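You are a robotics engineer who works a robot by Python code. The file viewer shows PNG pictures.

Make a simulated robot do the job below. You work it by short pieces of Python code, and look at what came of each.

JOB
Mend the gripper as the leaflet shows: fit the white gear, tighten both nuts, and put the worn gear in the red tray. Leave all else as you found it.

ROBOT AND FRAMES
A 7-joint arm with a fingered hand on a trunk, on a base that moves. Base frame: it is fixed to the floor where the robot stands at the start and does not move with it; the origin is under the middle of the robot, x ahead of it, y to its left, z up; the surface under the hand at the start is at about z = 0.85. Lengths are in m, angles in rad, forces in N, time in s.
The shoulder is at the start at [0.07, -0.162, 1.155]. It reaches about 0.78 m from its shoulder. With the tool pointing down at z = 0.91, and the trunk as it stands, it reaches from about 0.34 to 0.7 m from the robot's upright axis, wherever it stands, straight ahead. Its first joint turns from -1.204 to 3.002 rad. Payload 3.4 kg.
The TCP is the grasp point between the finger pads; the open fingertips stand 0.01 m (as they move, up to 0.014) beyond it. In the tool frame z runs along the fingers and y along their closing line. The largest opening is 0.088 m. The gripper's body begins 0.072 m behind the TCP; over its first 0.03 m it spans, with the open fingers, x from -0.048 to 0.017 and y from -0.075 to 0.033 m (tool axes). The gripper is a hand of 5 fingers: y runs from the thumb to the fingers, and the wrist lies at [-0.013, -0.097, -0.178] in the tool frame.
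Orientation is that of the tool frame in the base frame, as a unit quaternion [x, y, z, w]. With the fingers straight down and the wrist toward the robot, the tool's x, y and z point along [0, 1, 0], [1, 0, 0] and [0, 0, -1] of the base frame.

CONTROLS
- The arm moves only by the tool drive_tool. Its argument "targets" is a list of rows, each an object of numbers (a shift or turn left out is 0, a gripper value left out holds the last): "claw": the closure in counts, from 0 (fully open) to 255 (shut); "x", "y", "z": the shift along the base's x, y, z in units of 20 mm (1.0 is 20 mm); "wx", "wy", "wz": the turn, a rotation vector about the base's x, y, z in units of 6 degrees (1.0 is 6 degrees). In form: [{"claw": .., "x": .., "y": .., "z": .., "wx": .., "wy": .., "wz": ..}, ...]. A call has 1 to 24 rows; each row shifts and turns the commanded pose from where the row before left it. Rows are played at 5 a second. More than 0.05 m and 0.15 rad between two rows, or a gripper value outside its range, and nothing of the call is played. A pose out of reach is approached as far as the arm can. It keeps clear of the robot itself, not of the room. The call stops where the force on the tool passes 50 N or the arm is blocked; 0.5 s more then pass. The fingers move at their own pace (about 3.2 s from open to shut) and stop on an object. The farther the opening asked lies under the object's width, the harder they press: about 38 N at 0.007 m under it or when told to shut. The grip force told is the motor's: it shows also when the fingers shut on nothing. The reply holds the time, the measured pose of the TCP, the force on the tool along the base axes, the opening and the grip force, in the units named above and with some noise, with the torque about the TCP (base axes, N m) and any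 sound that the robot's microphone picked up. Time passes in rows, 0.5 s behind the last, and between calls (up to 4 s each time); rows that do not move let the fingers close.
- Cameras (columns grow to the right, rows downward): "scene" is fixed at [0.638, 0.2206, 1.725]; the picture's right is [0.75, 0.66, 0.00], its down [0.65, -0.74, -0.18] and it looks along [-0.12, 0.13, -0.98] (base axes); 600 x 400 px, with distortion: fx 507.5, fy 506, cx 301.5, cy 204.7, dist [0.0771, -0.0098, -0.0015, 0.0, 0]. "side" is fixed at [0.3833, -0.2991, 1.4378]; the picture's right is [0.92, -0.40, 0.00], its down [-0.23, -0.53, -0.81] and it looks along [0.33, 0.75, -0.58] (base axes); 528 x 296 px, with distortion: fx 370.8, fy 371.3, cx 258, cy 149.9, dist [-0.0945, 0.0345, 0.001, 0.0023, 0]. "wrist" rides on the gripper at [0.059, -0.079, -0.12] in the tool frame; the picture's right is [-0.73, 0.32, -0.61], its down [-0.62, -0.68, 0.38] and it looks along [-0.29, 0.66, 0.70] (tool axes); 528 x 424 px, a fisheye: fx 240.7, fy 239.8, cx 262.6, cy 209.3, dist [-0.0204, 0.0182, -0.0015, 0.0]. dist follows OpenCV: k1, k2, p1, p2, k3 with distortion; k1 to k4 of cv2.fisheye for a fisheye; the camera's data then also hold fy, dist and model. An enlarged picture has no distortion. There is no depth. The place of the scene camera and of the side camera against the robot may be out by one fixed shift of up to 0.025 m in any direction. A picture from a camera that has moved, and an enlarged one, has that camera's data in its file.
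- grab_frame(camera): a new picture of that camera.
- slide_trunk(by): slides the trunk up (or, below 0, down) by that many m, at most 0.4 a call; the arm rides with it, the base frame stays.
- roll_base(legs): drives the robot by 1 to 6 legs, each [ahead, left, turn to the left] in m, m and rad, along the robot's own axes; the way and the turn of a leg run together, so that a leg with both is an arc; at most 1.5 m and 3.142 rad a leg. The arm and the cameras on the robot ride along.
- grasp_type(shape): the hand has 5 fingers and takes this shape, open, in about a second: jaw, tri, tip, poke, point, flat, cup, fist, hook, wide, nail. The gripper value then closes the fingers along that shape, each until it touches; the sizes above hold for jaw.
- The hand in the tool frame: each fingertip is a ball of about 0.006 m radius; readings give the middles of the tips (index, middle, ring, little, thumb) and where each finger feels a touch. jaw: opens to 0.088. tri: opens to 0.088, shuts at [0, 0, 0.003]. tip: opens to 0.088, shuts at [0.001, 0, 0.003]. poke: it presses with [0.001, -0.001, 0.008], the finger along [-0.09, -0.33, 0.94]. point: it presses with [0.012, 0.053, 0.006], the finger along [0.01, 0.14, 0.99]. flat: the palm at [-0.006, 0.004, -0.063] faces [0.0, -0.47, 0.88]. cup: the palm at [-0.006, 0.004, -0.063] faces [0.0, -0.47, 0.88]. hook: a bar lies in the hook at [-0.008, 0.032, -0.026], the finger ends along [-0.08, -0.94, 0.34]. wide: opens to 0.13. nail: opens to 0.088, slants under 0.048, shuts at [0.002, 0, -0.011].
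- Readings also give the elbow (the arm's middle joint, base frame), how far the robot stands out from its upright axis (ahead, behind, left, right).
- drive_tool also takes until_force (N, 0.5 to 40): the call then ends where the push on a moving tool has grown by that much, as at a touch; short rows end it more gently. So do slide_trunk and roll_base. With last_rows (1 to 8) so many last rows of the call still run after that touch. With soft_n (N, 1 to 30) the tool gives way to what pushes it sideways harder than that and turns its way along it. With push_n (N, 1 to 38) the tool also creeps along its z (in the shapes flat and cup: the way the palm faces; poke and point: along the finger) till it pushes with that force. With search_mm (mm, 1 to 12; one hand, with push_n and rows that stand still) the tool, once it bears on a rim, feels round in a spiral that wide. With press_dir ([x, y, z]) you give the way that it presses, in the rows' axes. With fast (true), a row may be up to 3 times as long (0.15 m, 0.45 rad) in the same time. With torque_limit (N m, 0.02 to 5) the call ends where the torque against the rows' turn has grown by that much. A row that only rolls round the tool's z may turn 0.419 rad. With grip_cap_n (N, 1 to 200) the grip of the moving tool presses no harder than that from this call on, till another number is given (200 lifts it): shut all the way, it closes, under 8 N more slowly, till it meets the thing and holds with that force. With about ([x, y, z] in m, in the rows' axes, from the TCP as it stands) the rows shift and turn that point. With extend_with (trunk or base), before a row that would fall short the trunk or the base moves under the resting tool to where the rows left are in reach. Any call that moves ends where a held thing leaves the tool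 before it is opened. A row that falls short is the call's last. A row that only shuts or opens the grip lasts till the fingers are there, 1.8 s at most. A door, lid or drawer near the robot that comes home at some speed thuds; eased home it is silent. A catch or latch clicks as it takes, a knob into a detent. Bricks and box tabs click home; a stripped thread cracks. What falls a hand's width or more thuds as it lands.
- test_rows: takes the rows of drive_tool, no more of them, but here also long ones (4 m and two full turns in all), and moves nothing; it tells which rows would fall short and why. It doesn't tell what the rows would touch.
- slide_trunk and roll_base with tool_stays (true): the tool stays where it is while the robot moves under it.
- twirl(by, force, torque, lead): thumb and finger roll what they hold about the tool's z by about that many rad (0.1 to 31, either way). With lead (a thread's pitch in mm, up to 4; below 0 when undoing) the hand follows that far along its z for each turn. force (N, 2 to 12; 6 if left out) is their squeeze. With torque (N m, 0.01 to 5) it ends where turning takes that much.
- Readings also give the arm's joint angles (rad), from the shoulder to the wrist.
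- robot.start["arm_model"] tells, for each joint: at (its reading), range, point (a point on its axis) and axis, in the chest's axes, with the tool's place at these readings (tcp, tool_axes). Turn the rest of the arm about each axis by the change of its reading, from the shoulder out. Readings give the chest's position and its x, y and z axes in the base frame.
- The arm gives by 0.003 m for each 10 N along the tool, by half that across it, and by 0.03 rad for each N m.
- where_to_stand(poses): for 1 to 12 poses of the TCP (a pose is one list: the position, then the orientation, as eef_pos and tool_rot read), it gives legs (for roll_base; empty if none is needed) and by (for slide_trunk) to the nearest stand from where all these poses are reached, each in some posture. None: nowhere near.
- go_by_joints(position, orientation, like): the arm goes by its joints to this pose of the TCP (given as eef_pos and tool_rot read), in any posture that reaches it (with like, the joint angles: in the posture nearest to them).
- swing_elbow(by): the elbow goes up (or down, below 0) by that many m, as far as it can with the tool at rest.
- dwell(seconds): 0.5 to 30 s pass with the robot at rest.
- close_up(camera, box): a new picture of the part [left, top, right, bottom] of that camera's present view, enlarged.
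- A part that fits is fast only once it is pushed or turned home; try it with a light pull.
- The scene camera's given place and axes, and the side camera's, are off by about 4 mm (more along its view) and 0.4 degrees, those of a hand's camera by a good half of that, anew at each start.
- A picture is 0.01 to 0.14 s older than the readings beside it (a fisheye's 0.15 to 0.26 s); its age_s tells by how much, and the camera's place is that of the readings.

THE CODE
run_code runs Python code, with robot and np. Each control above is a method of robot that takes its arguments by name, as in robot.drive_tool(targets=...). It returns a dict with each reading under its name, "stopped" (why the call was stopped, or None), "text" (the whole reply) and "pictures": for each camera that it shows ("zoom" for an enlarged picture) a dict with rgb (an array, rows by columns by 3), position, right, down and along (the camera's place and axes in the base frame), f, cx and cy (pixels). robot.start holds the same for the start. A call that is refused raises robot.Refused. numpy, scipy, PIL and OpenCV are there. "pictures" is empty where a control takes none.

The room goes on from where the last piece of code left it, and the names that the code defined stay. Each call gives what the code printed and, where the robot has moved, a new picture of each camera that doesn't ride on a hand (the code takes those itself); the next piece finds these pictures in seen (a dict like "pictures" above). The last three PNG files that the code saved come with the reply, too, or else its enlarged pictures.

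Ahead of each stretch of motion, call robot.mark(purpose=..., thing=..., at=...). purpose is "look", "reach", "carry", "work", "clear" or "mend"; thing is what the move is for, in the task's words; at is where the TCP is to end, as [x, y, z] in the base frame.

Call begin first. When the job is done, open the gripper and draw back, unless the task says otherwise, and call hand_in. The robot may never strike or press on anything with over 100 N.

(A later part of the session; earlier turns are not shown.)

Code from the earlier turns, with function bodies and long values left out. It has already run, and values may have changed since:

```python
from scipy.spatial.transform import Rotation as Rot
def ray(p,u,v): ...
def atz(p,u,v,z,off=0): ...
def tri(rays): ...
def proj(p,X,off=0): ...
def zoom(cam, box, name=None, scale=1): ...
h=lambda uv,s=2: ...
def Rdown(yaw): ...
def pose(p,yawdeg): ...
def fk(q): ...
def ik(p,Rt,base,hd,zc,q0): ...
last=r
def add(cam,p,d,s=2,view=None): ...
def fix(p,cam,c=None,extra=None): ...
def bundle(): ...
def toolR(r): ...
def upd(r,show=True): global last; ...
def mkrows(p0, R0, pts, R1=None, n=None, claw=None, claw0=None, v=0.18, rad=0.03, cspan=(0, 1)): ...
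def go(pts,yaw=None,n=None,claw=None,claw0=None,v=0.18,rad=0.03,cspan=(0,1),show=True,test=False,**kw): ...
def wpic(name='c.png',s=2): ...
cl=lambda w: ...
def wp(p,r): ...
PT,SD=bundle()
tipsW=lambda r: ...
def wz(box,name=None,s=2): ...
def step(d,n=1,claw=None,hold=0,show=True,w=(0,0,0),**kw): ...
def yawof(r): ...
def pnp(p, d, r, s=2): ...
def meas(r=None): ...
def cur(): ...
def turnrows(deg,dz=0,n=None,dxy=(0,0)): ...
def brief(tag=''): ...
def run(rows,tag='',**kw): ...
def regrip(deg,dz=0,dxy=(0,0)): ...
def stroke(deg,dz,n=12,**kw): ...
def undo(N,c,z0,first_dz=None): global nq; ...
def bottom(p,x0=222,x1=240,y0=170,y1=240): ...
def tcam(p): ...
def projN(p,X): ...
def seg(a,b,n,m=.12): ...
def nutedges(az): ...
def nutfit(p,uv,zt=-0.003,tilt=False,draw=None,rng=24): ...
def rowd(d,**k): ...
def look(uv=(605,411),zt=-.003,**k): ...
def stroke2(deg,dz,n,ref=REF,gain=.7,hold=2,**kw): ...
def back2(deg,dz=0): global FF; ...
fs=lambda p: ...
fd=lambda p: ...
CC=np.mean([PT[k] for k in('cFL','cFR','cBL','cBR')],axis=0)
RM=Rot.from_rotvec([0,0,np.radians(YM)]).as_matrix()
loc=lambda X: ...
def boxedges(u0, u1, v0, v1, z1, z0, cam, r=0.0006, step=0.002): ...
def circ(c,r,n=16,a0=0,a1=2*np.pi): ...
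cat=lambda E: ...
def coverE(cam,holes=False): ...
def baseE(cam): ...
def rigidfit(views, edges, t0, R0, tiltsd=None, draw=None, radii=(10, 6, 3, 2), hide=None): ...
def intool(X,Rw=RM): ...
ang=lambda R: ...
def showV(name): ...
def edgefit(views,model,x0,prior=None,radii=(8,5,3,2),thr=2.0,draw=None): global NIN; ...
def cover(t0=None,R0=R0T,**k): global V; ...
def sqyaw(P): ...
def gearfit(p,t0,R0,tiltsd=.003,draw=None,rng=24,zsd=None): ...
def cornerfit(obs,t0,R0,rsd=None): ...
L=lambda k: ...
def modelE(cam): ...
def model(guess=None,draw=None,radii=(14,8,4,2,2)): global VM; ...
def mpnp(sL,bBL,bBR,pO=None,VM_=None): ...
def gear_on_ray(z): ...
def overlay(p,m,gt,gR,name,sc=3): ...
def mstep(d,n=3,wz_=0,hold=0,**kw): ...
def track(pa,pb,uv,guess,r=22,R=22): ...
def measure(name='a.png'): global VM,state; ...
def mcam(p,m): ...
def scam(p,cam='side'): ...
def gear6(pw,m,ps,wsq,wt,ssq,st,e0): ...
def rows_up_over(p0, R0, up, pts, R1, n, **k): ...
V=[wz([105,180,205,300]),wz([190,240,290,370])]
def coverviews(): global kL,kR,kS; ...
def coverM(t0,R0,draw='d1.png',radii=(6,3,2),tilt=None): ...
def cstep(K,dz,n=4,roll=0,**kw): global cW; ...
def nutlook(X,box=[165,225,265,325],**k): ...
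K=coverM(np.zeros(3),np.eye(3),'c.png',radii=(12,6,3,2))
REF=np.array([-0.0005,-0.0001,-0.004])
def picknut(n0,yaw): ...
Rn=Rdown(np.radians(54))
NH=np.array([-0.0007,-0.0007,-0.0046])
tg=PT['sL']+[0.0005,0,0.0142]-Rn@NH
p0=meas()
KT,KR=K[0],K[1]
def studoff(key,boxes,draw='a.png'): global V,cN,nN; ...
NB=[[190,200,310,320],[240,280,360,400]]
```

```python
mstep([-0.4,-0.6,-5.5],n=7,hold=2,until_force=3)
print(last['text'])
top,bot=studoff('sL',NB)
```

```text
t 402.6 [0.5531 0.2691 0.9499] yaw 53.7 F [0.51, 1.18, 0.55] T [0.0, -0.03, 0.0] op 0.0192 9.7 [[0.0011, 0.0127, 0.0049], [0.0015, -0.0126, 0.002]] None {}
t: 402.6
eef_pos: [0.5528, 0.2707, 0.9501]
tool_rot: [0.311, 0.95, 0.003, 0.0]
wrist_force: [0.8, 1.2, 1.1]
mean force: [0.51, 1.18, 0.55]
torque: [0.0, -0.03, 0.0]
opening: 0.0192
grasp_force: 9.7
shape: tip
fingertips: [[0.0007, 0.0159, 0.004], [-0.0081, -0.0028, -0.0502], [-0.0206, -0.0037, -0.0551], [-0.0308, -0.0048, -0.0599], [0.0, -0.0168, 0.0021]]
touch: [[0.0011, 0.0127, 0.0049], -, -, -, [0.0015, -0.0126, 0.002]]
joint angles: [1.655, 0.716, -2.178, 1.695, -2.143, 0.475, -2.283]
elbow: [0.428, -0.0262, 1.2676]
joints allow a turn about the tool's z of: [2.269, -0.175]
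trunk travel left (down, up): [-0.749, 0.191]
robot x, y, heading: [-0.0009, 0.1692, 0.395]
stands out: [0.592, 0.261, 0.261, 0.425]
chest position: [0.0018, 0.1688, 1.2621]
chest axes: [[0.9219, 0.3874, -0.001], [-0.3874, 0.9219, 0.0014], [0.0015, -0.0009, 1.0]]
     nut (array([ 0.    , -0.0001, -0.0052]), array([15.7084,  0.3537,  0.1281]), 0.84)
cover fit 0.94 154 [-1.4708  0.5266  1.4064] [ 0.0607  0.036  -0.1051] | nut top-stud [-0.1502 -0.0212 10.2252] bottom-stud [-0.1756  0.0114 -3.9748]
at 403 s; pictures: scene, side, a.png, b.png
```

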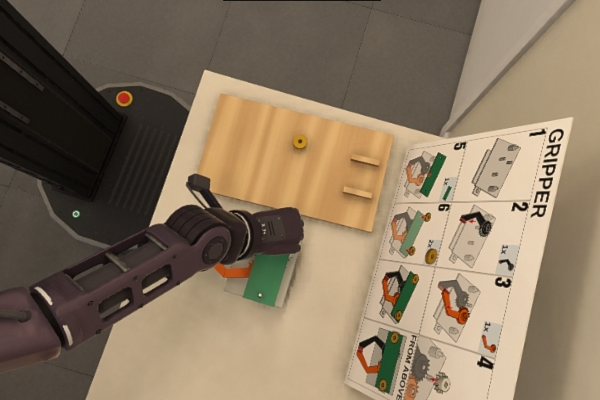

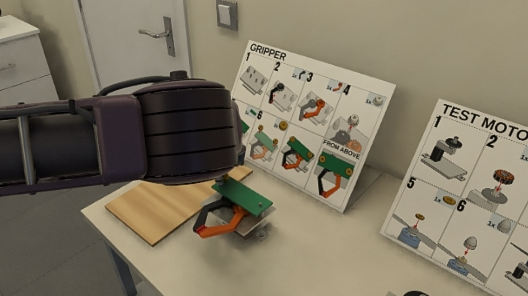

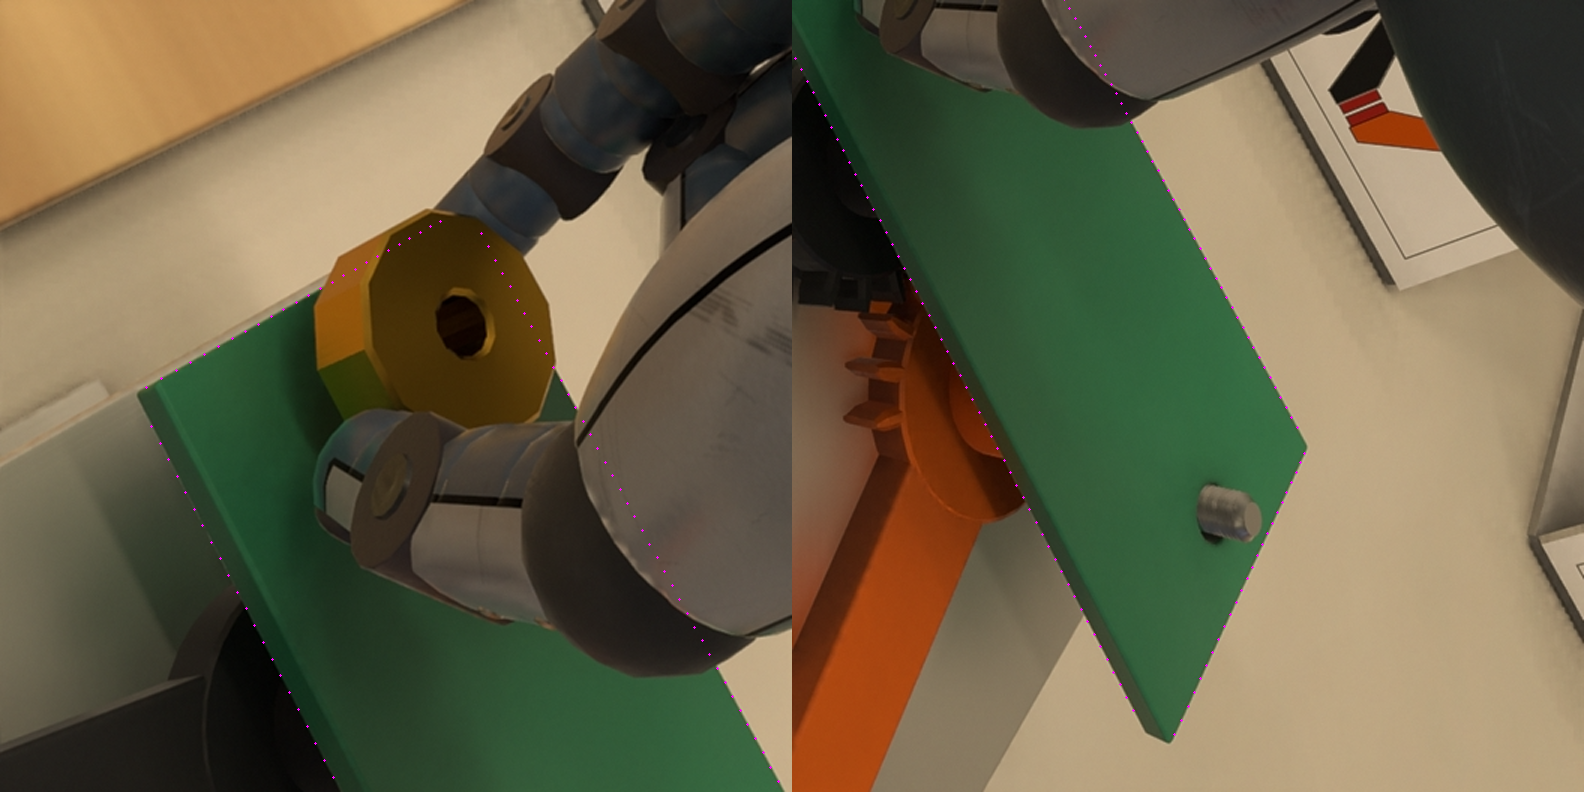

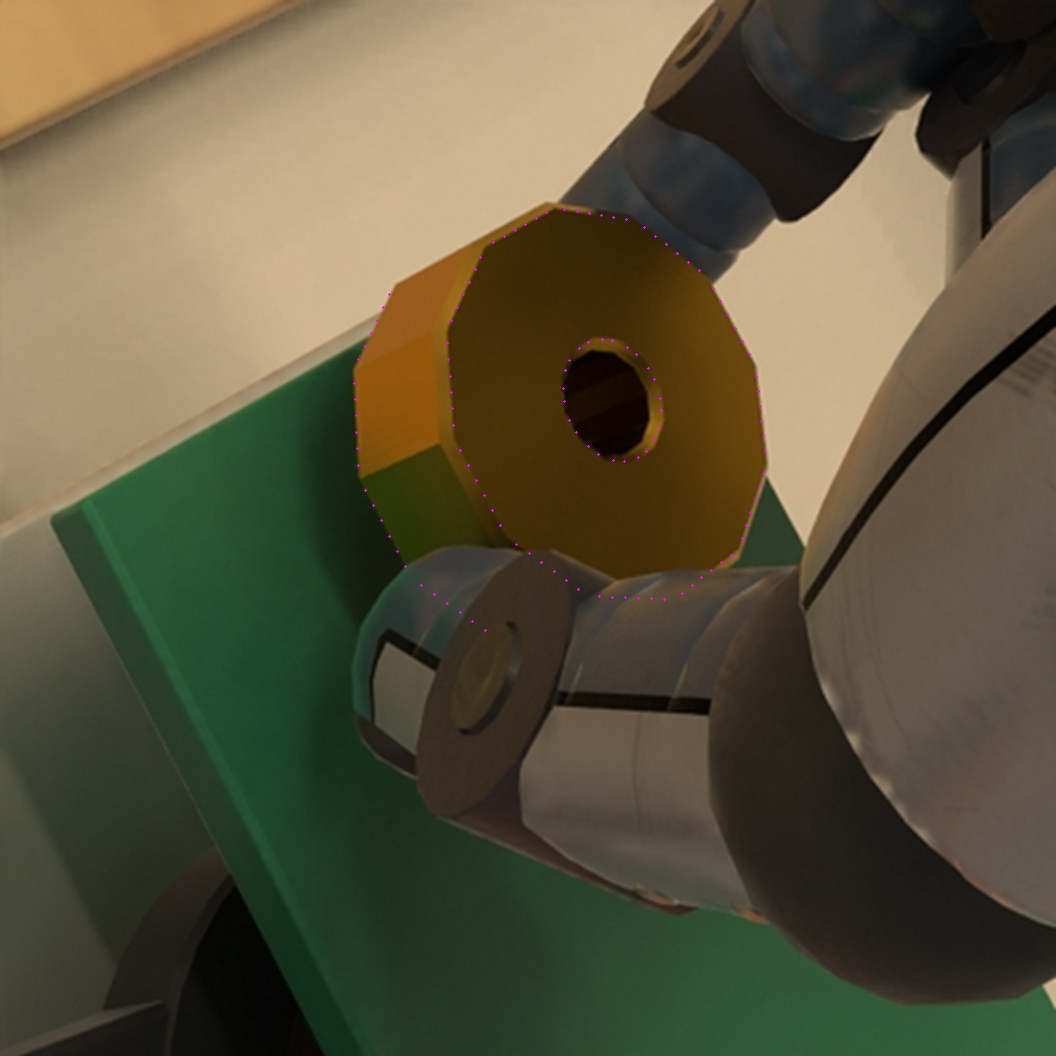

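```python
robot.mark(purpose='work',thing='left nut',at=[0.5528,0.2700,0.947])
FF=np.array([-0.0005,0.0003])
run(turnrows(-120,-0.0007,n=15,dxy=FF)+[dict(x=0.)]*2,'turn',torque_limit=0.2)
n=look(uv=(612,410),zt=-.005,tilt=True,draw='a.png')
zoom('side',[195,155,255,200],'b.png',2)
print(last['text'])
```

```text
turn t 406.2 [0.5518 0.2703 0.9499] yaw -66.2 F [-3.15, -0.97, 1.37] T [-0.03, -0.04, 0.02] op 0.0183 10.1 [[-0.0002, 0.0114, 0.0037], [-0.0002, -0.0132, 0.003]] None {}
     nut (array([-0.0013, -0.0007, -0.0055]), array([15.8911,  0.5062,  0.3836]), 0.85)
t: 406.2
eef_pos: [0.552, 0.2685, 0.9502]
tool_rot: [0.978, 0.206, -0.001, 0.002]
wrist_force: [-3.0, -0.2, 2.3]
mean force: [-3.15, -0.97, 1.37]
torque: [-0.03, -0.04, 0.02]
opening: 0.0183
grasp_force: 10.1
shape: tip
fingertips: [[-0.0001, 0.0154, 0.004], [-0.0081, -0.0028, -0.0502], [-0.0206, -0.0037, -0.0551], [-0.0308, -0.0048, -0.0599], [0.0, -0.0168, 0.0021]]
touch: [[-0.0002, 0.0114, 0.0037], -, -, -, [-0.0002, -0.0132, 0.003]]
joint angles: [1.707, 0.079, -2.423, 1.211, -1.456, 1.41, -0.536]
elbow: [0.4122, 0.1645, 1.2825]
joints allow a turn about the tool's z of: [0.175, -2.094]
trunk travel left (down, up): [-0.749, 0.191]
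robot x, y, heading: [-0.0009, 0.1692, 0.395]
stands out: [0.624, 0.261, 0.261, 0.261]
chest position: [0.0021, 0.1686, 1.2631]
chest axes: [[0.9219, 0.3874, -0.0003], [-0.3874, 0.9219, 0.0008], [0.0005, -0.0006, 1.0]]
at 406 s; pictures: scene, side, a.png, b.png
```

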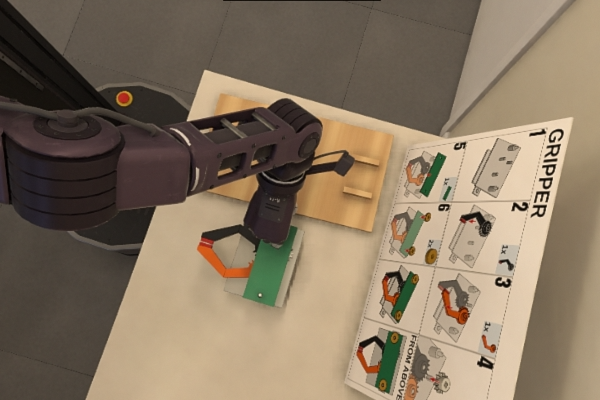

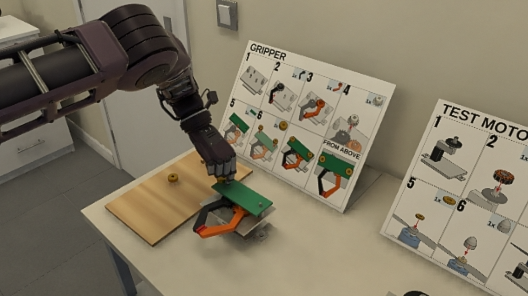

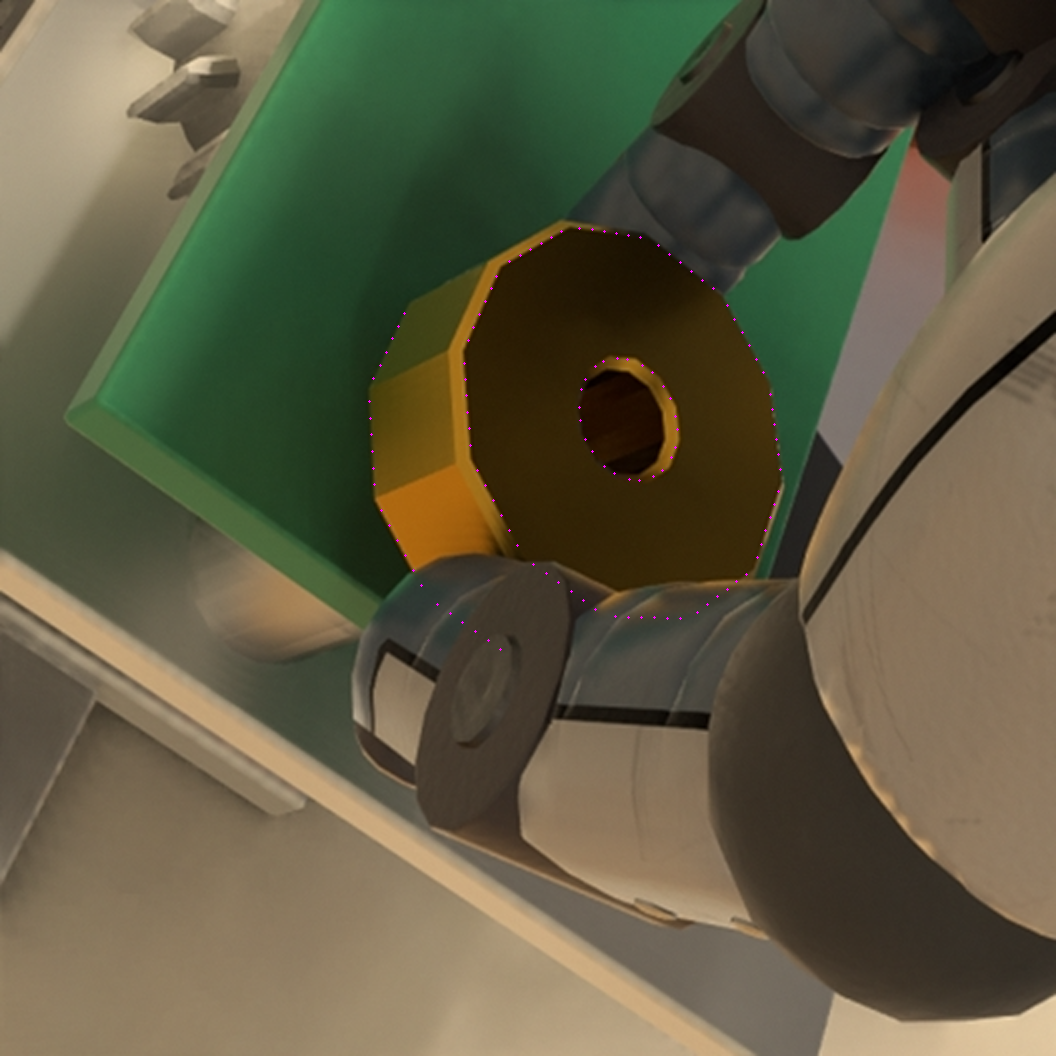

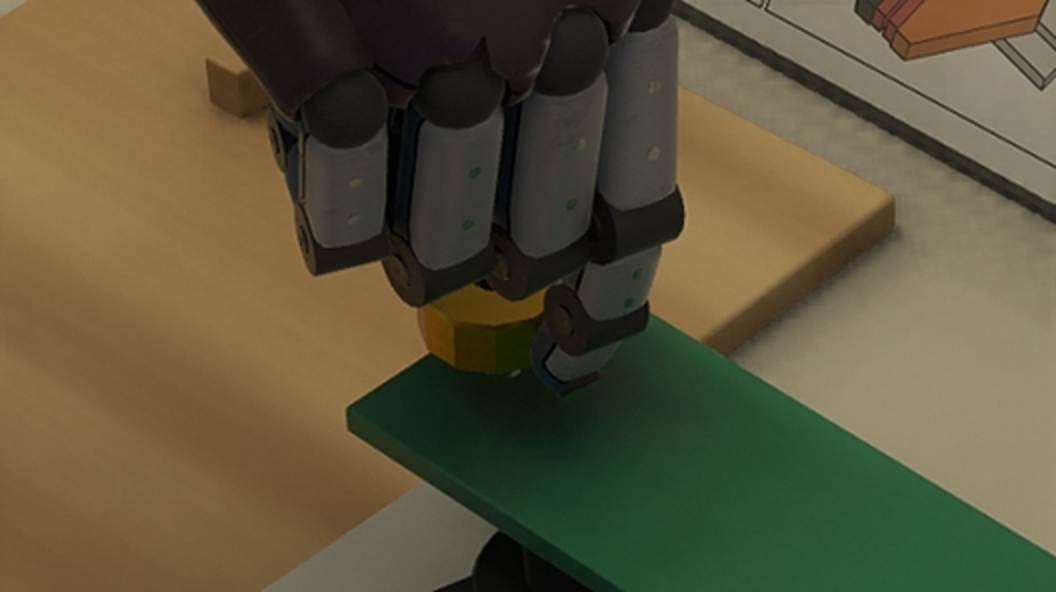

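```python
back2(120,0.0008); FF=np.array([-0.0014,0.0])
n=look(uv=(605,411),zt=-.004)
stroke2(-120,-0.0004,n,ref=REF,torque_limit=0.2)
back2(120,0); n=look()
stroke2(-120,-0.0004,n,ref=REF,torque_limit=0.2)
back2(120,0); print(FF)
top,bot=studoff('sL',NB); n=nN
```

```text
back t 410.7 [0.5538 0.2684 0.9498] yaw 54.1 F [-1.0, 0.4, -0.4] T [0.02, 0.01, 0.02] op 0.0356 0.1 [] None {}
     nut (array([ 0.0005,  0.0002, -0.0053]), array([15.1803]), 0.96)
turn t 414.7 [0.5524 0.2709 0.9513] yaw -65.9 F [-0.14, -1.09, -0.26] T [-0.01, 0.02, 0.04] op 0.0214 10.1 [[0.0005, 0.0118, 0.0027], [0.0002, -0.0133, 0.002]] None {}
  back t 419.6 [0.5529 0.2691 0.9523] yaw 53.9 F [-0.3, -1.2, 0.1] T [-0.01, -0.01, 0.0] op 0.0343 0.1 [] None {}
     nut (array([-0.0006,  0.0004, -0.0039]), array([18.0316]), 0.93)
turn t 424.3 [0.5522 0.2713 0.9508] yaw -65.8 F [0.36, -2.91, -0.14] T [0.0, 0.0, 0.0] op 0.0197 10.4 [[0.0, 0.0134, 0.0035], [0.001, -0.0114, 0.0019]] None {}
  back t 428.6 [0.5536 0.2705 0.95  ] yaw 54.1 F [-0.3, -0.2, 0.6] T [0.0, -0.02, 0.0] op 0.036 0.0 [] None {}
[-0.0014 -0.0006]
     nut (array([-0.    , -0.0008, -0.0037]), array([17.9747,  0.3996,  0.6416]), 0.94)
cover fit 0.94 152 [-1.1069  1.3086  1.8083] [-0.0517  0.1342  0.132 ] | nut top-stud [-0.0968  0.0159  9.2055] bottom-stud [-0.1056  0.0832 -4.9943]
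at 429 s; pictures: scene, side, a.png, b.png
```

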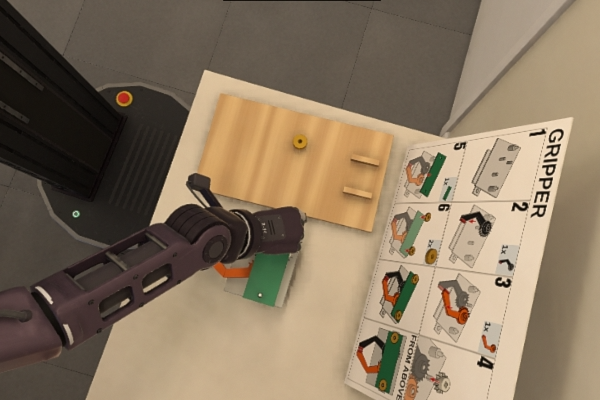

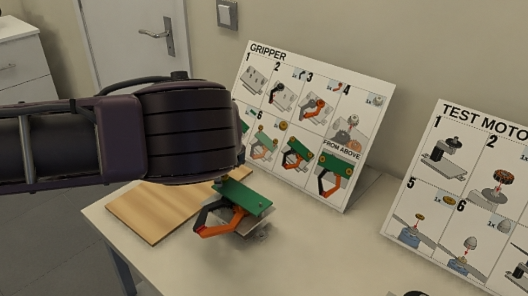

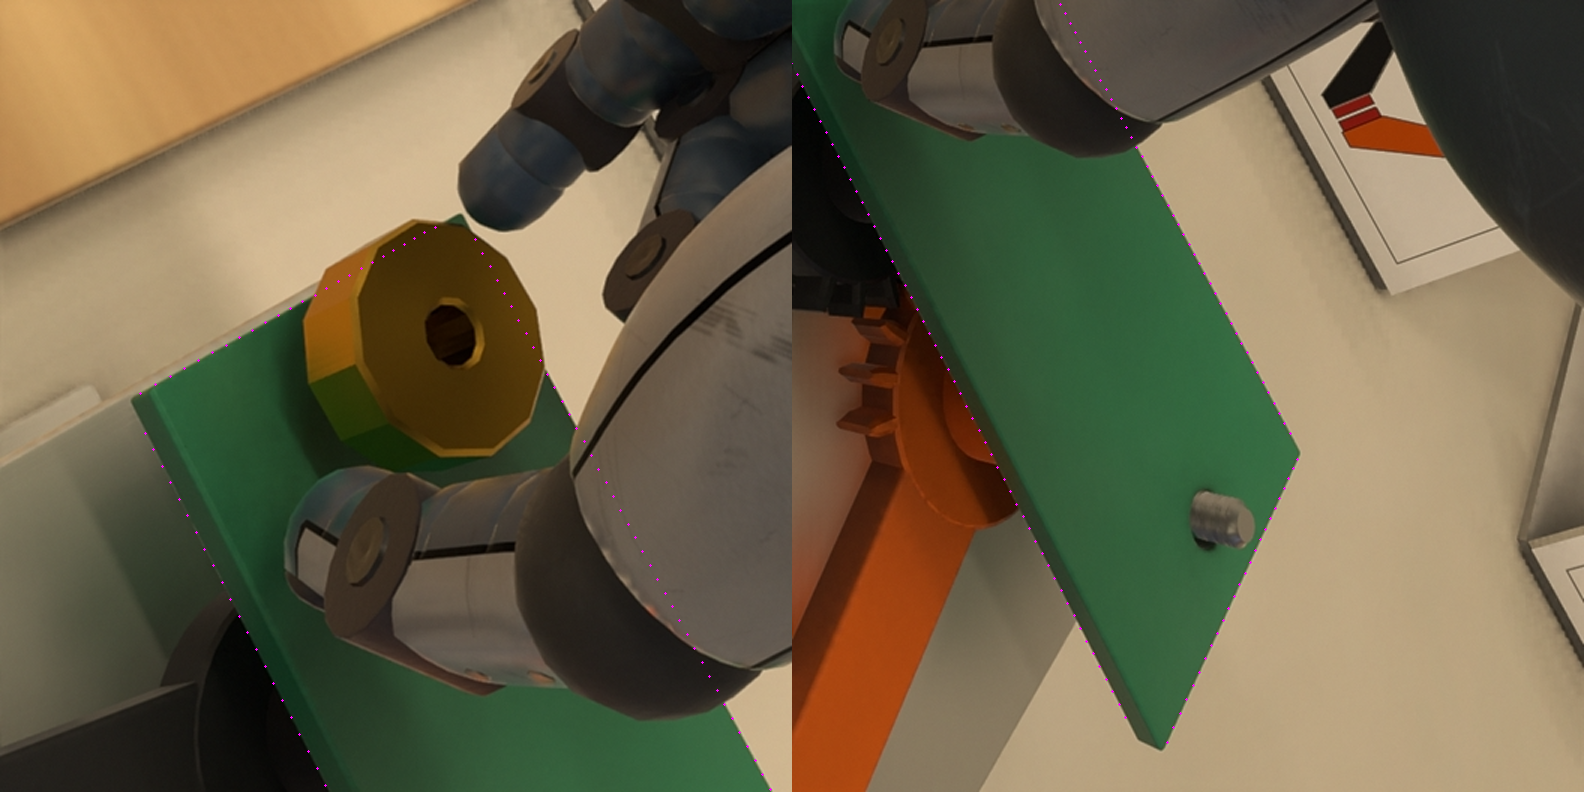

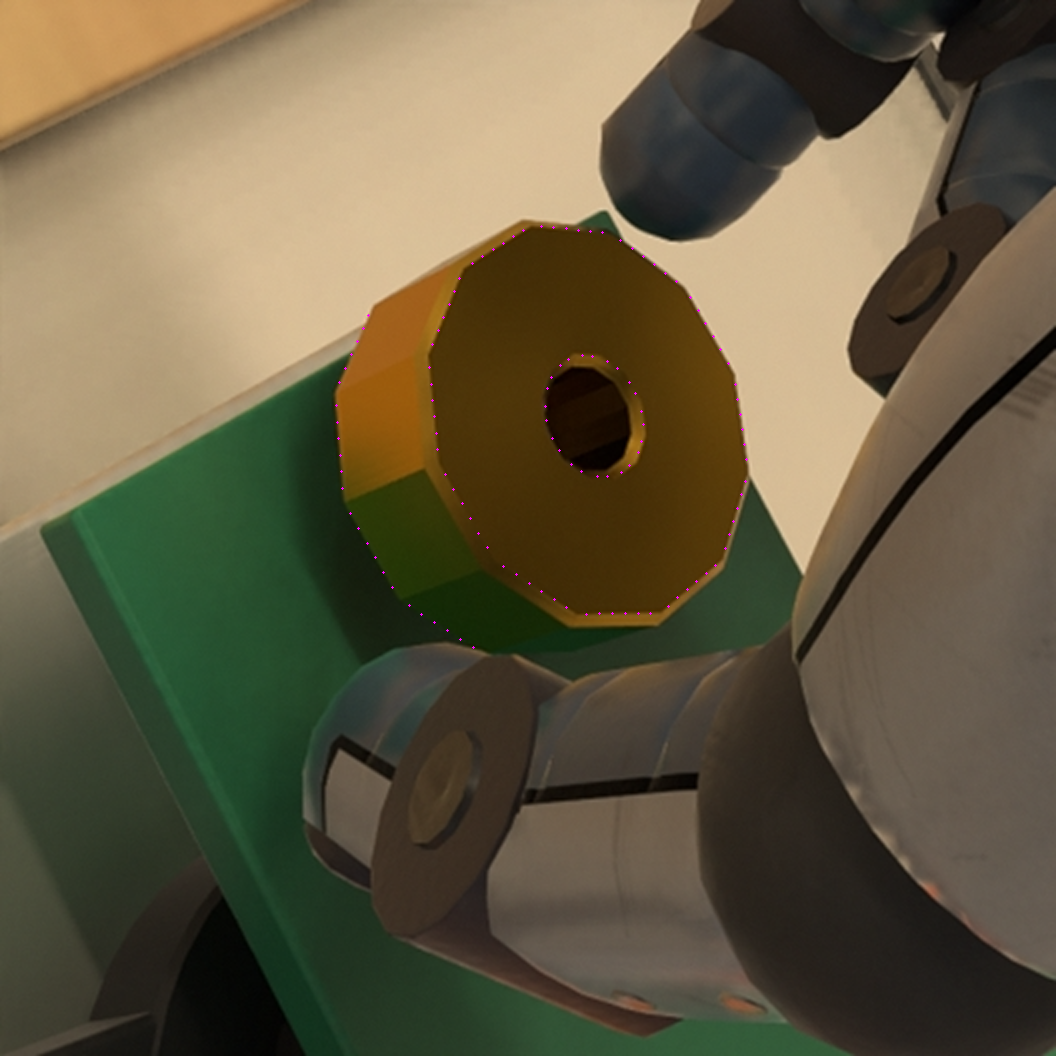

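```python
NS=3
for i in range(8):
    stroke2(-120,-0.00033,n,ref=np.array([-0.0005,-0.0001,-0.0036]),torque_limit=0.2); NS+=1
    if last['stopped']: break
    back2(120,0)
    top,bot=studoff('sL',NB); n=nN
    if n[2]<.75 or abs(n[1][0]-16)>7: break
print(NS,FF)
```

```text
turn t 433.3 [0.5516 0.2719 0.9497] yaw -66.0 F [1.29, 0.37, 0.23] T [-0.04, -0.02, -0.01] op 0.0228 10.2 [[0.0002, 0.0128, 0.0025], [0.001, -0.0121, 0.0017]] None {}
  back t 437.5 [0.5528 0.271  0.9504] yaw 54.0 F [-0.1, -0.3, 0.0] T [-0.01, -0.01, 0.03] op 0.0351 0.0 [] None {}
     nut (array([-0.0018, -0.0012, -0.0043]), array([17.6175,  0.6974,  0.41  ]), 0.9)
cover fit 0.93 153 [-1.9688  0.8441  0.4894] [0.0587 0.0868 0.0939] | nut top-stud [-0.0986  0.0883  8.8575] bottom-stud [-0.1394  0.1436 -5.3423]
turn t 441.6 [0.5522 0.2713 0.9504] yaw -66.2 F [3.14, 0.09, 0.19] T [-0.01, -0.04, 0.07] op 0.0214 10.2 [[0.0001, 0.0132, 0.0026], [-0.0002, -0.013, 0.0022]] None {}
  back t 445.7 [0.5528 0.269  0.9516] yaw 54.3 F [1.1, 0.1, 0.1] T [0.0, 0.0, 0.0] op 0.0351 0.1 [] None {}
     nut (array([-0.0001,  0.0005, -0.003 ]), array([20.2763,  0.4221,  0.434 ]), 0.97)
cover fit 0.93 151 [-1.5139  1.1288  0.0995] [0.0007 0.1263 0.4282] | nut top-stud [-0.0069 -0.0114  8.3718] bottom-stud [ 0.0013  0.0353 -5.8281]
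turn t 450.7 [0.5523 0.2713 0.9501] yaw -66.0 F [-0.52, -2.53, 0.18] T [-0.03, 0.0, 0.01] op 0.02 10.5 [[0.0011, 0.0133, 0.0036], [0.0016, -0.012, 0.0018]] None {}
  back t 454.8 [0.5522 0.2695 0.9506] yaw 54.1 F [0.1, 0.1, 1.1] T [-0.02, 0.03, 0.0] op 0.0357 0.1 [] None {}
     nut (array([-0.0002, -0.0003, -0.0033]), array([20.2124,  0.1808,  0.3749]), 0.92)
cover fit 0.93 149 [-1.0841  0.6383  0.7561] [ 0.1367 -0.1179  0.5594] | nut top-stud [-0.0847  0.019   8.1702] bottom-stud [-0.0788  0.089  -6.0297]
turn t 460.3 [0.5506 0.2712 0.9504] yaw -65.8 F [0.61, 0.8, 0.12] T [0.03, -0.04, -0.01] op 0.0212 10.0 [[0.0016, 0.0119, 0.0038], [0.0004, -0.0131, 0.0019]] None {}
  back t 464.6 [0.5526 0.2696 0.952 ] yaw 54.4 F [0.0, -0.3, 0.0] T [-0.01, -0.01, 0.01] op 0.0344 0.0 [] None {}
     nut (array([-0.0001,  0.0001, -0.002 ]), array([20.4995,  0.5959,  0.4305]), 0.98)
cover fit 0.92 153 [-0.8161  0.8014  0.2254] [-0.0083  0.1547  0.0102] | nut top-stud [-0.0922 -0.0228  7.8665] bottom-stud [-0.1146  0.0039 -6.3334]
turn t 468.6 [0.5517 0.2713 0.9498] yaw -66.0 F [-1.94, -0.8, -0.3] T [-0.01, -0.01, 0.0] op 0.022 10.1 [[-0.0001, 0.0132, 0.0038], [0.0012, -0.013, 0.0017]] None {}
  back t 472.9 [0.5514 0.2695 0.9506] yaw 54.3 F [0.4, -0.7, 0.5] T [0.01, -0.01, 0.02] op 0.0345 0.0 [] None {}
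     nut (array([-0.0007,  0.0008, -0.003 ]), array([22.1921,  0.2891,  0.3818]), 0.92)
cover fit 0.92 152 [-0.5086  0.7604  0.4839] [ 0.12    0.105  -0.0443] | nut top-stud [-0.1706 -0.0428  7.6361] bottom-stud [-0.177   0.0579 -6.5636]
turn t 477.6 [0.5516 0.2714 0.9503] yaw -65.9 F [-0.46, 0.3, 0.05] T [0.01, 0.04, -0.01] op 0.0203 10.2 [[0.0003, 0.0124, 0.0026], [0.0006, -0.0127, 0.0021]] None {}
  back t 482.3 [0.5532 0.2712 0.9479] yaw 54.0 F [0.5, -0.1, 0.1] T [0.0, 0.02, -0.01] op 0.0333 0.1 [] None {}
     nut (array([-0.0004, -0.0001, -0.0039]), array([22.3696,  0.2806,  0.4154]), 0.93)
cover fit 0.93 152 [-0.6753  2.4159  1.9204] [ 0.1419  0.0275 -0.0232] | nut top-stud [-0.1485 -0.0008  7.275 ] bottom-stud [-0.1743  0.063  -6.9249]
turn t 487.1 [0.5513 0.271  0.9492] yaw -65.5 F [1.09, -1.24, -0.45] T [-0.02, 0.0, 0.0] op 0.0211 9.7 [[-0.0013, 0.0131, 0.0032], [-0.0003, -0.0129, 0.0012]] None {}
  back t 491.1 [0.553  0.2695 0.9495] yaw 54.3 F [-0.1, 0.5, -0.5] T [0.0, 0.01, 0.02] op 0.0344 0.1 [] None {}
     nut (array([-0.0003, -0.0017, -0.0032]), array([23.6995,  0.287 ,  0.539 ]), 0.85)
cover fit 0.94 159 [-2.129   0.3089  0.5009] [ 0.167  -0.0035  1.4115] | nut top-stud [-0.0141  0.0894  6.7467] bottom-stud [-0.0202  0.134  -7.4532]
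10 [-0.0009 -0.0011]
at 491 s; pictures: scene, side, a.png, b.png
```

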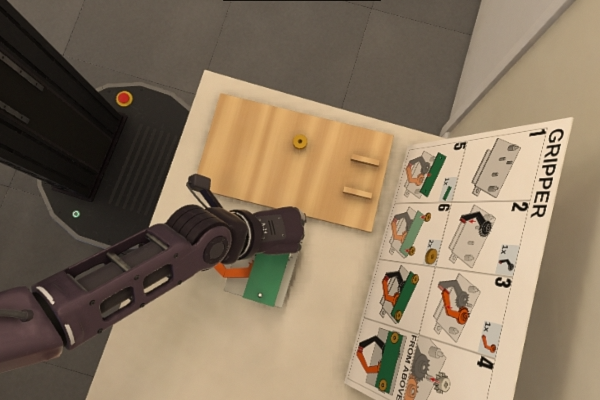

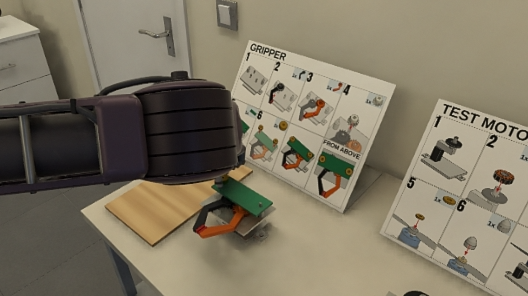

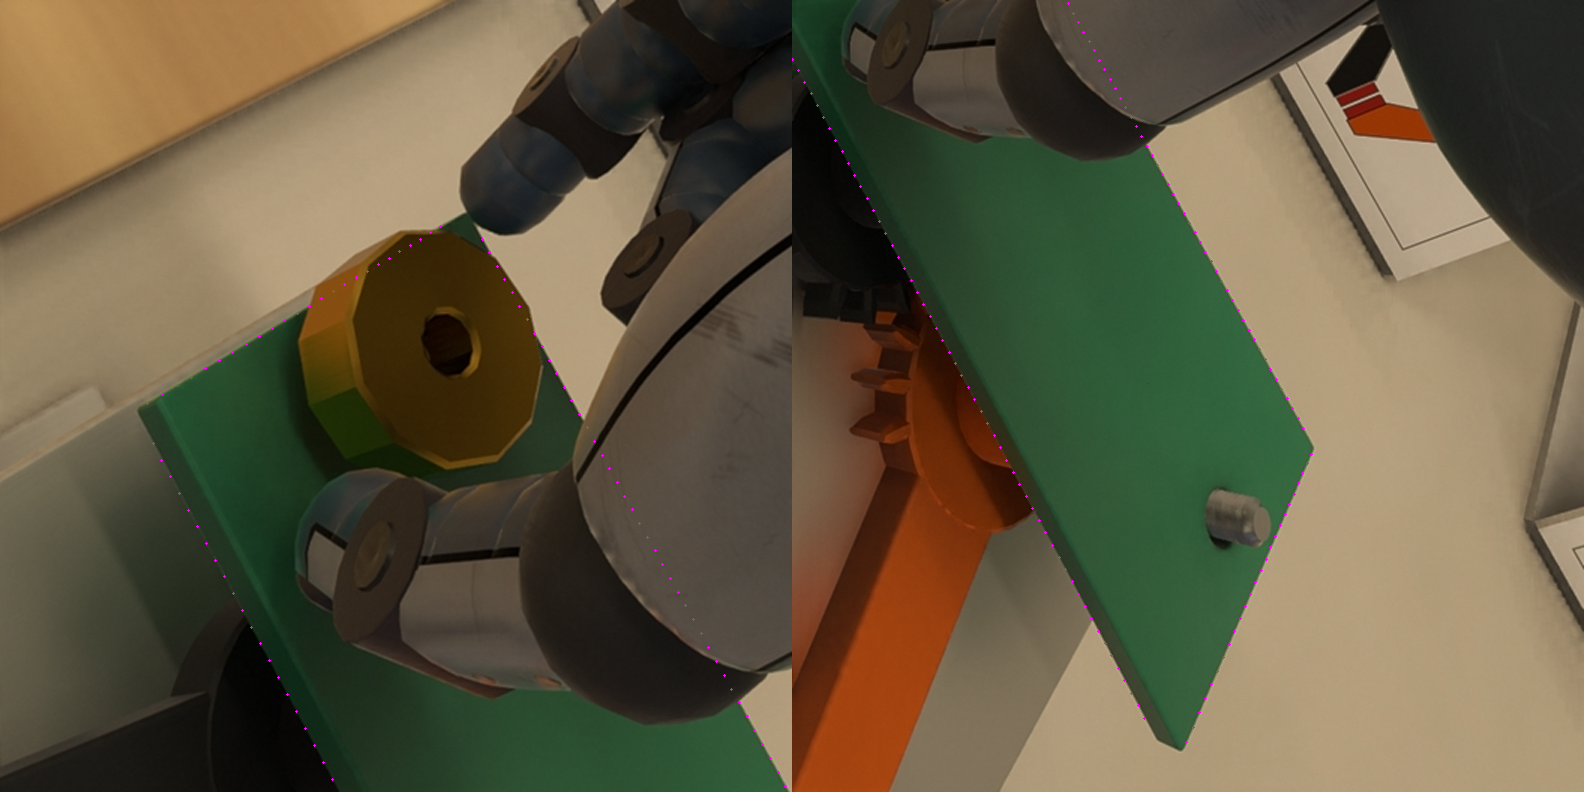

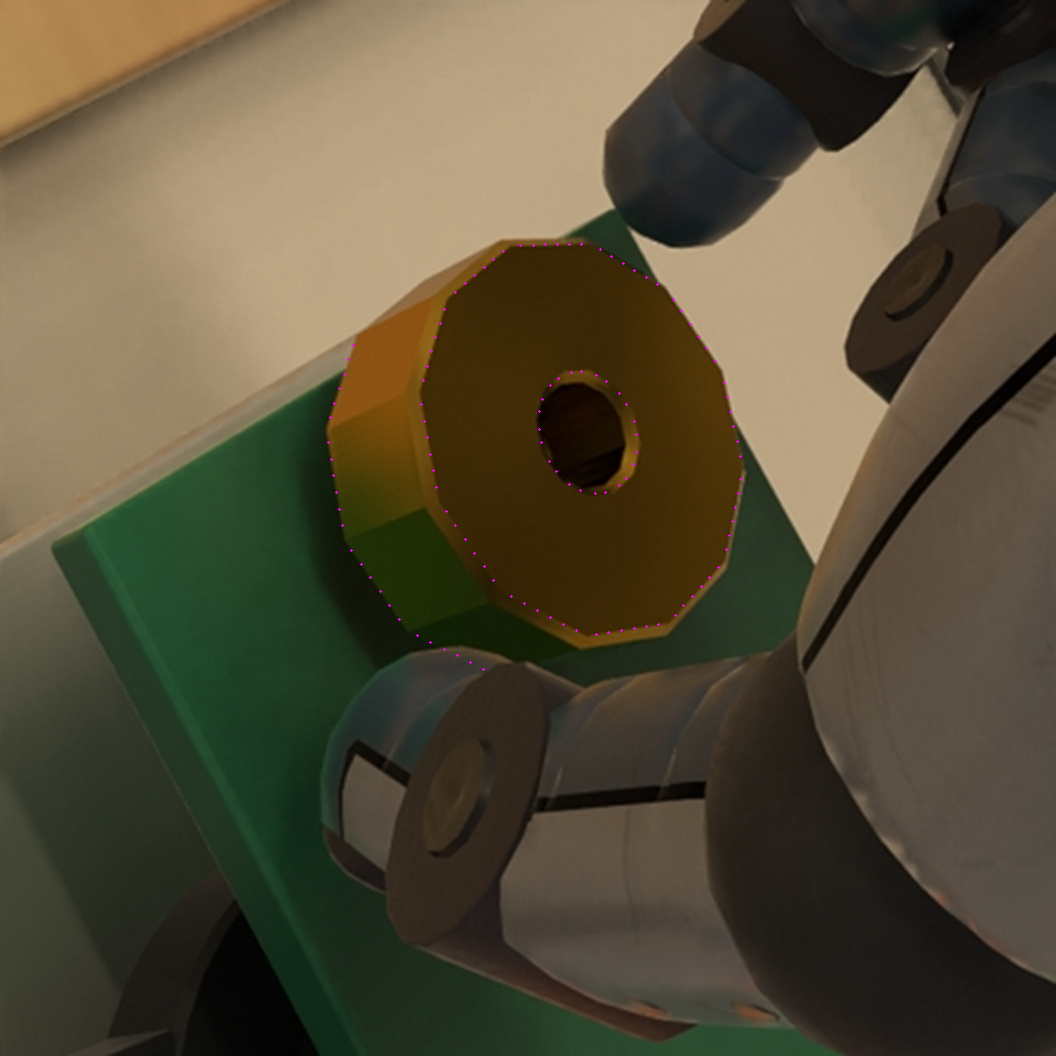

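```python
R2=np.array([-0.0005,-0.0001,-0.0034])
stroke2(-110,-0.0003,n,ref=R2,torque_limit=0.15); NS+=1
if not last['stopped']:
    back2(110,0); top,bot=studoff('sL',NB); n=nN
    stroke2(-120,-0.0003,n,ref=R2,torque_limit=0.15); NS+=1
    n=look(draw='b.png')
print(last['text'])
```

```text
turn t 495.5 [0.55   0.2701 0.9493] yaw -55.8 F [0.64, -1.3, 0.06] T [0.04, 0.0, 0.0] op 0.0198 4.0 [[0.0014, 0.0123, 0.004], [0.001, -0.0127, 0.0023]] None {}
  back t 499.7 [0.5524 0.2691 0.9503] yaw 54.0 F [-0.7, 0.4, 0.2] T [0.01, 0.02, 0.02] op 0.0334 0.0 [] None {}
     nut (array([-0.0005,  0.0001, -0.0025]), array([13.9204,  0.3676,  0.5192]), 0.93)
cover fit 0.95 160 [-1.4006  0.3198  0.2063] [ 0.0787 -0.0014 -0.0751] | nut top-stud [-0.1283  0.0042  6.6071] bottom-stud [-0.13    0.038  -7.5928]
turn t 505.0 [0.55   0.2694 0.9479] yaw -65.9 F [2.88, 1.9, 0.01] T [-0.01, -0.01, -0.02] op 0.0178 8.1 [[0.0009, 0.0124, 0.0042], [-0.0006, -0.0133, 0.003]] None {}
     nut (array([-0.0003, -0.0007, -0.0032]), array([15.2371]), 0.83)
t: 505.0
eef_pos: [0.5503, 0.2674, 0.9482]
tool_rot: [0.978, 0.209, -0.001, 0.002]
wrist_force: [2.9, 1.1, 0.7]
mean force: [2.88, 1.9, 0.01]
torque: [-0.01, -0.01, -0.02]
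opening: 0.0178
grasp_force: 8.1
shape: tip
fingertips: [[0.0004, 0.0146, 0.0036], [-0.0064, -0.0025, -0.0489], [-0.021, -0.0029, -0.0544], [-0.0314, -0.0054, -0.059], [-0.0007, -0.0183, 0.0039]]
touch: [[0.0009, 0.0124, 0.0042], -, -, -, [-0.0006, -0.0133, 0.003]]
joint angles: [1.716, 0.084, -2.426, 1.234, -1.457, 1.403, -0.524]
elbow: [0.4153, 0.1603, 1.2873]
joints allow a turn about the tool's z of: [0.175, -2.094]
trunk travel left (down, up): [-0.75, 0.19]
robot x, y, heading: [-0.0009, 0.1692, 0.395]
stands out: [0.622, 0.261, 0.261, 0.261]
chest position: [0.0041, 0.1704, 1.2625]
chest axes: [[0.9219, 0.3874, -0.0019], [-0.3874, 0.9219, 0.0008], [0.0021, 0.0, 1.0]]
at 505 s; pictures: scene, side, a.png, b.png
```

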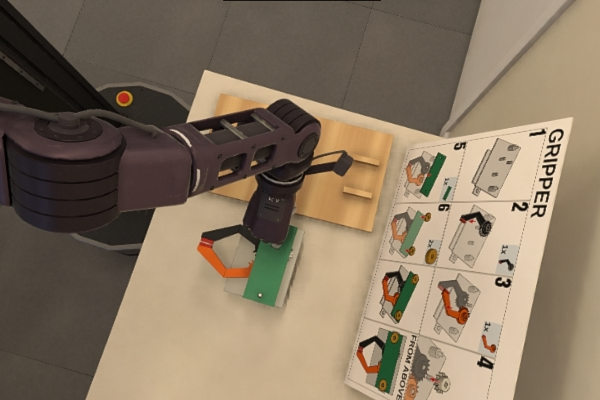

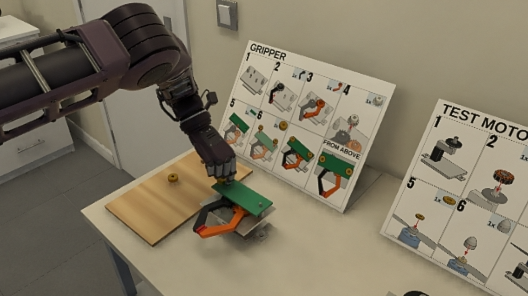

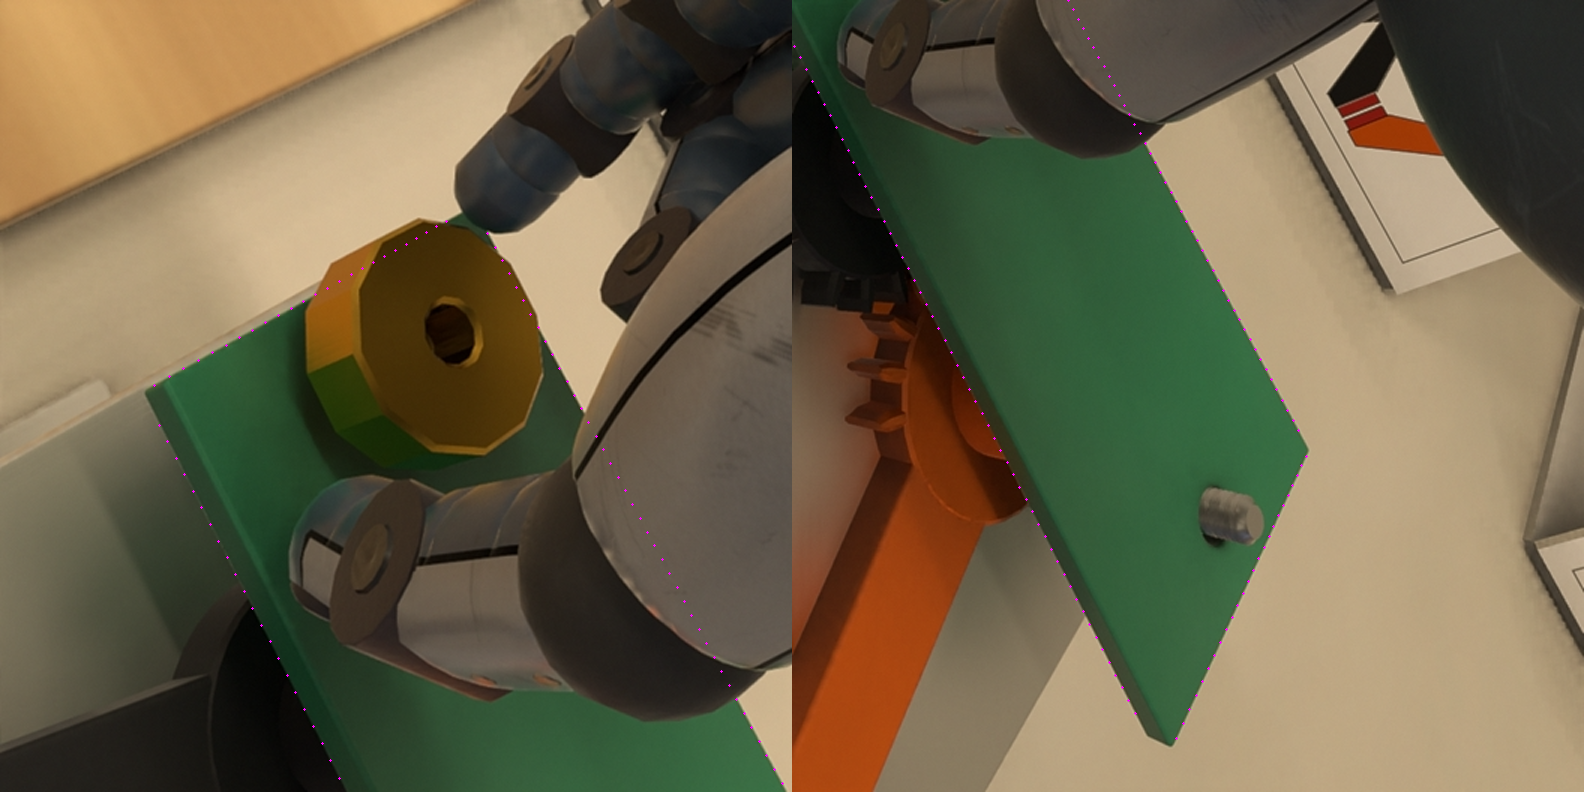

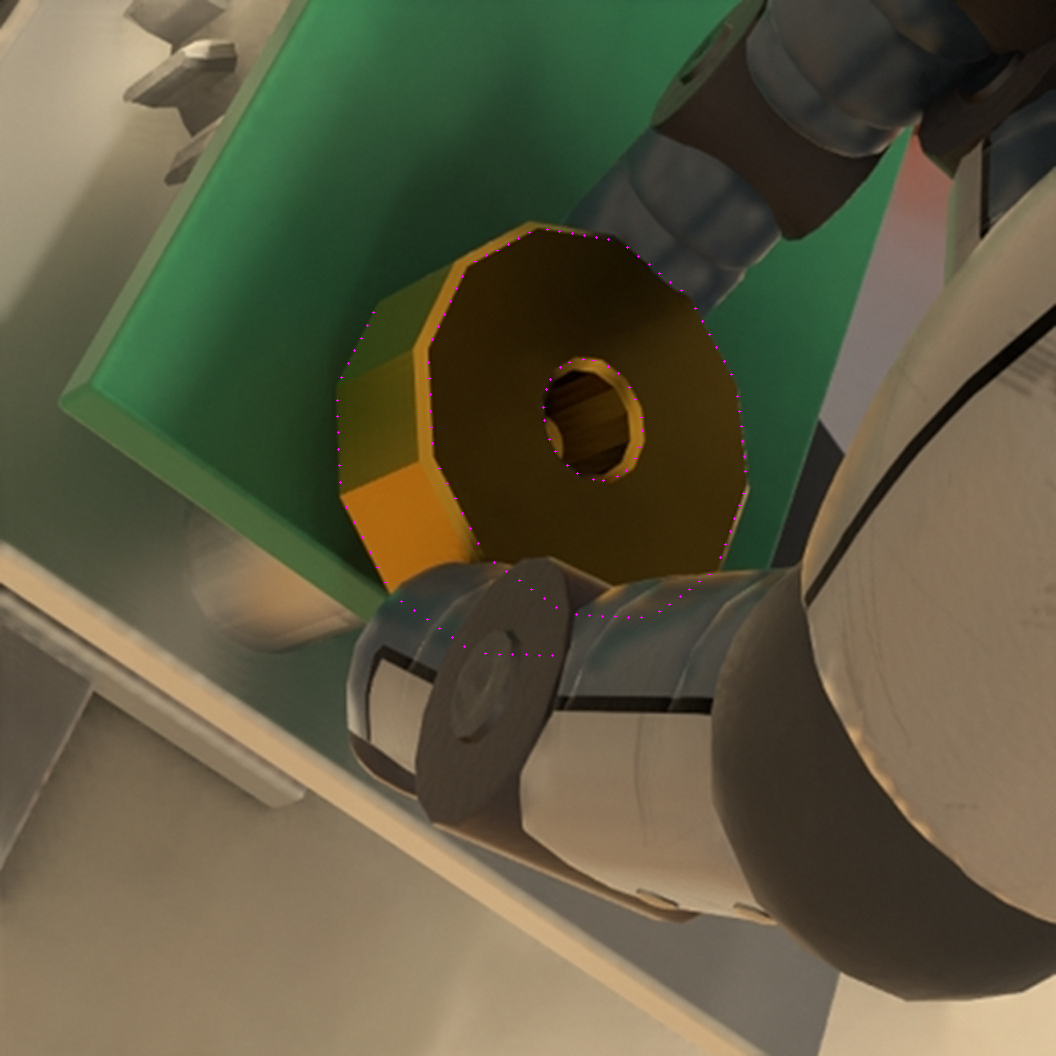

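```python
back2(120,-0.0006); top,bot=studoff('sL',NB); n=nN
stroke2(-120,-0.0002,n,ref=REF,torque_limit=0.15); NS+=1
n=look(draw='b.png')
print(last['text'])
```

```text
back t 509.1 [0.5525 0.2691 0.9484] yaw 54.3 F [-1.3, -0.5, -0.5] T [0.0, -0.02, 0.01] op 0.0326 0.0 [] None {}
     nut (array([-0.0002, -0.0001, -0.0045]), array([16.1699,  0.3528,  0.3511]), 0.93)
cover fit 0.91 153 [-1.6095  0.9096 -0.3608] [0.0599 0.0206 0.9058] | nut top-stud [ 0.006  -0.0221  6.099 ] bottom-stud [-0.0267 -0.0007 -8.1009]
turn t 514.8 [0.5478 0.2687 0.948 ] yaw -62.9 F [-3.5, -3.1, 0.0] T [-0.02, 0.0, 0.14] op 0.0191 9.9 [[0.0009, 0.011, 0.0033], [0.0002, -0.0136, 0.0024]] stopped in row 18: the torque grew by the amount asked; the commanded pose is now the measured one {}
     nut (array([ 0.0019, -0.0014, -0.0035]), array([17.1712]), 0.92)
t: 514.8
eef_pos: [0.5486, 0.2684, 0.9484]
tool_rot: [0.972, 0.234, -0.001, 0.003]
wrist_force: [-3.5, -3.1, 0.0]
torque: [-0.02, 0.0, 0.14]
opening: 0.0191
grasp_force: 9.9
shape: tip
fingertips: [[0.0008, 0.0139, 0.0029], [-0.0069, -0.0015, -0.0494], [-0.0206, -0.0038, -0.0555], [-0.0309, -0.005, -0.0591], [-0.0024, -0.017, 0.0014]]
touch: [[0.0009, 0.011, 0.0033], -, -, -, [0.0002, -0.0136, 0.0024]]
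joint angles: [1.705, 0.108, -2.396, 1.267, -1.52, 1.408, -0.534]
elbow: [0.4179, 0.1523, 1.2815]
joints allow a turn about the tool's z of: [0.175, -2.094]
trunk travel left (down, up): [-0.75, 0.19]
robot x, y, heading: [-0.0009, 0.1692, 0.395]
stands out: [0.614, 0.261, 0.261, 0.261]
chest position: [0.0017, 0.1699, 1.2627]
chest axes: [[0.9219, 0.3874, -0.0004], [-0.3874, 0.9219, 0.0012], [0.0008, -0.001, 1.0]]
stopped in row 18: the torque grew by the amount asked; the commanded pose is now the measured one
at 515 s; pictures: scene, side, a.png, b.png
```

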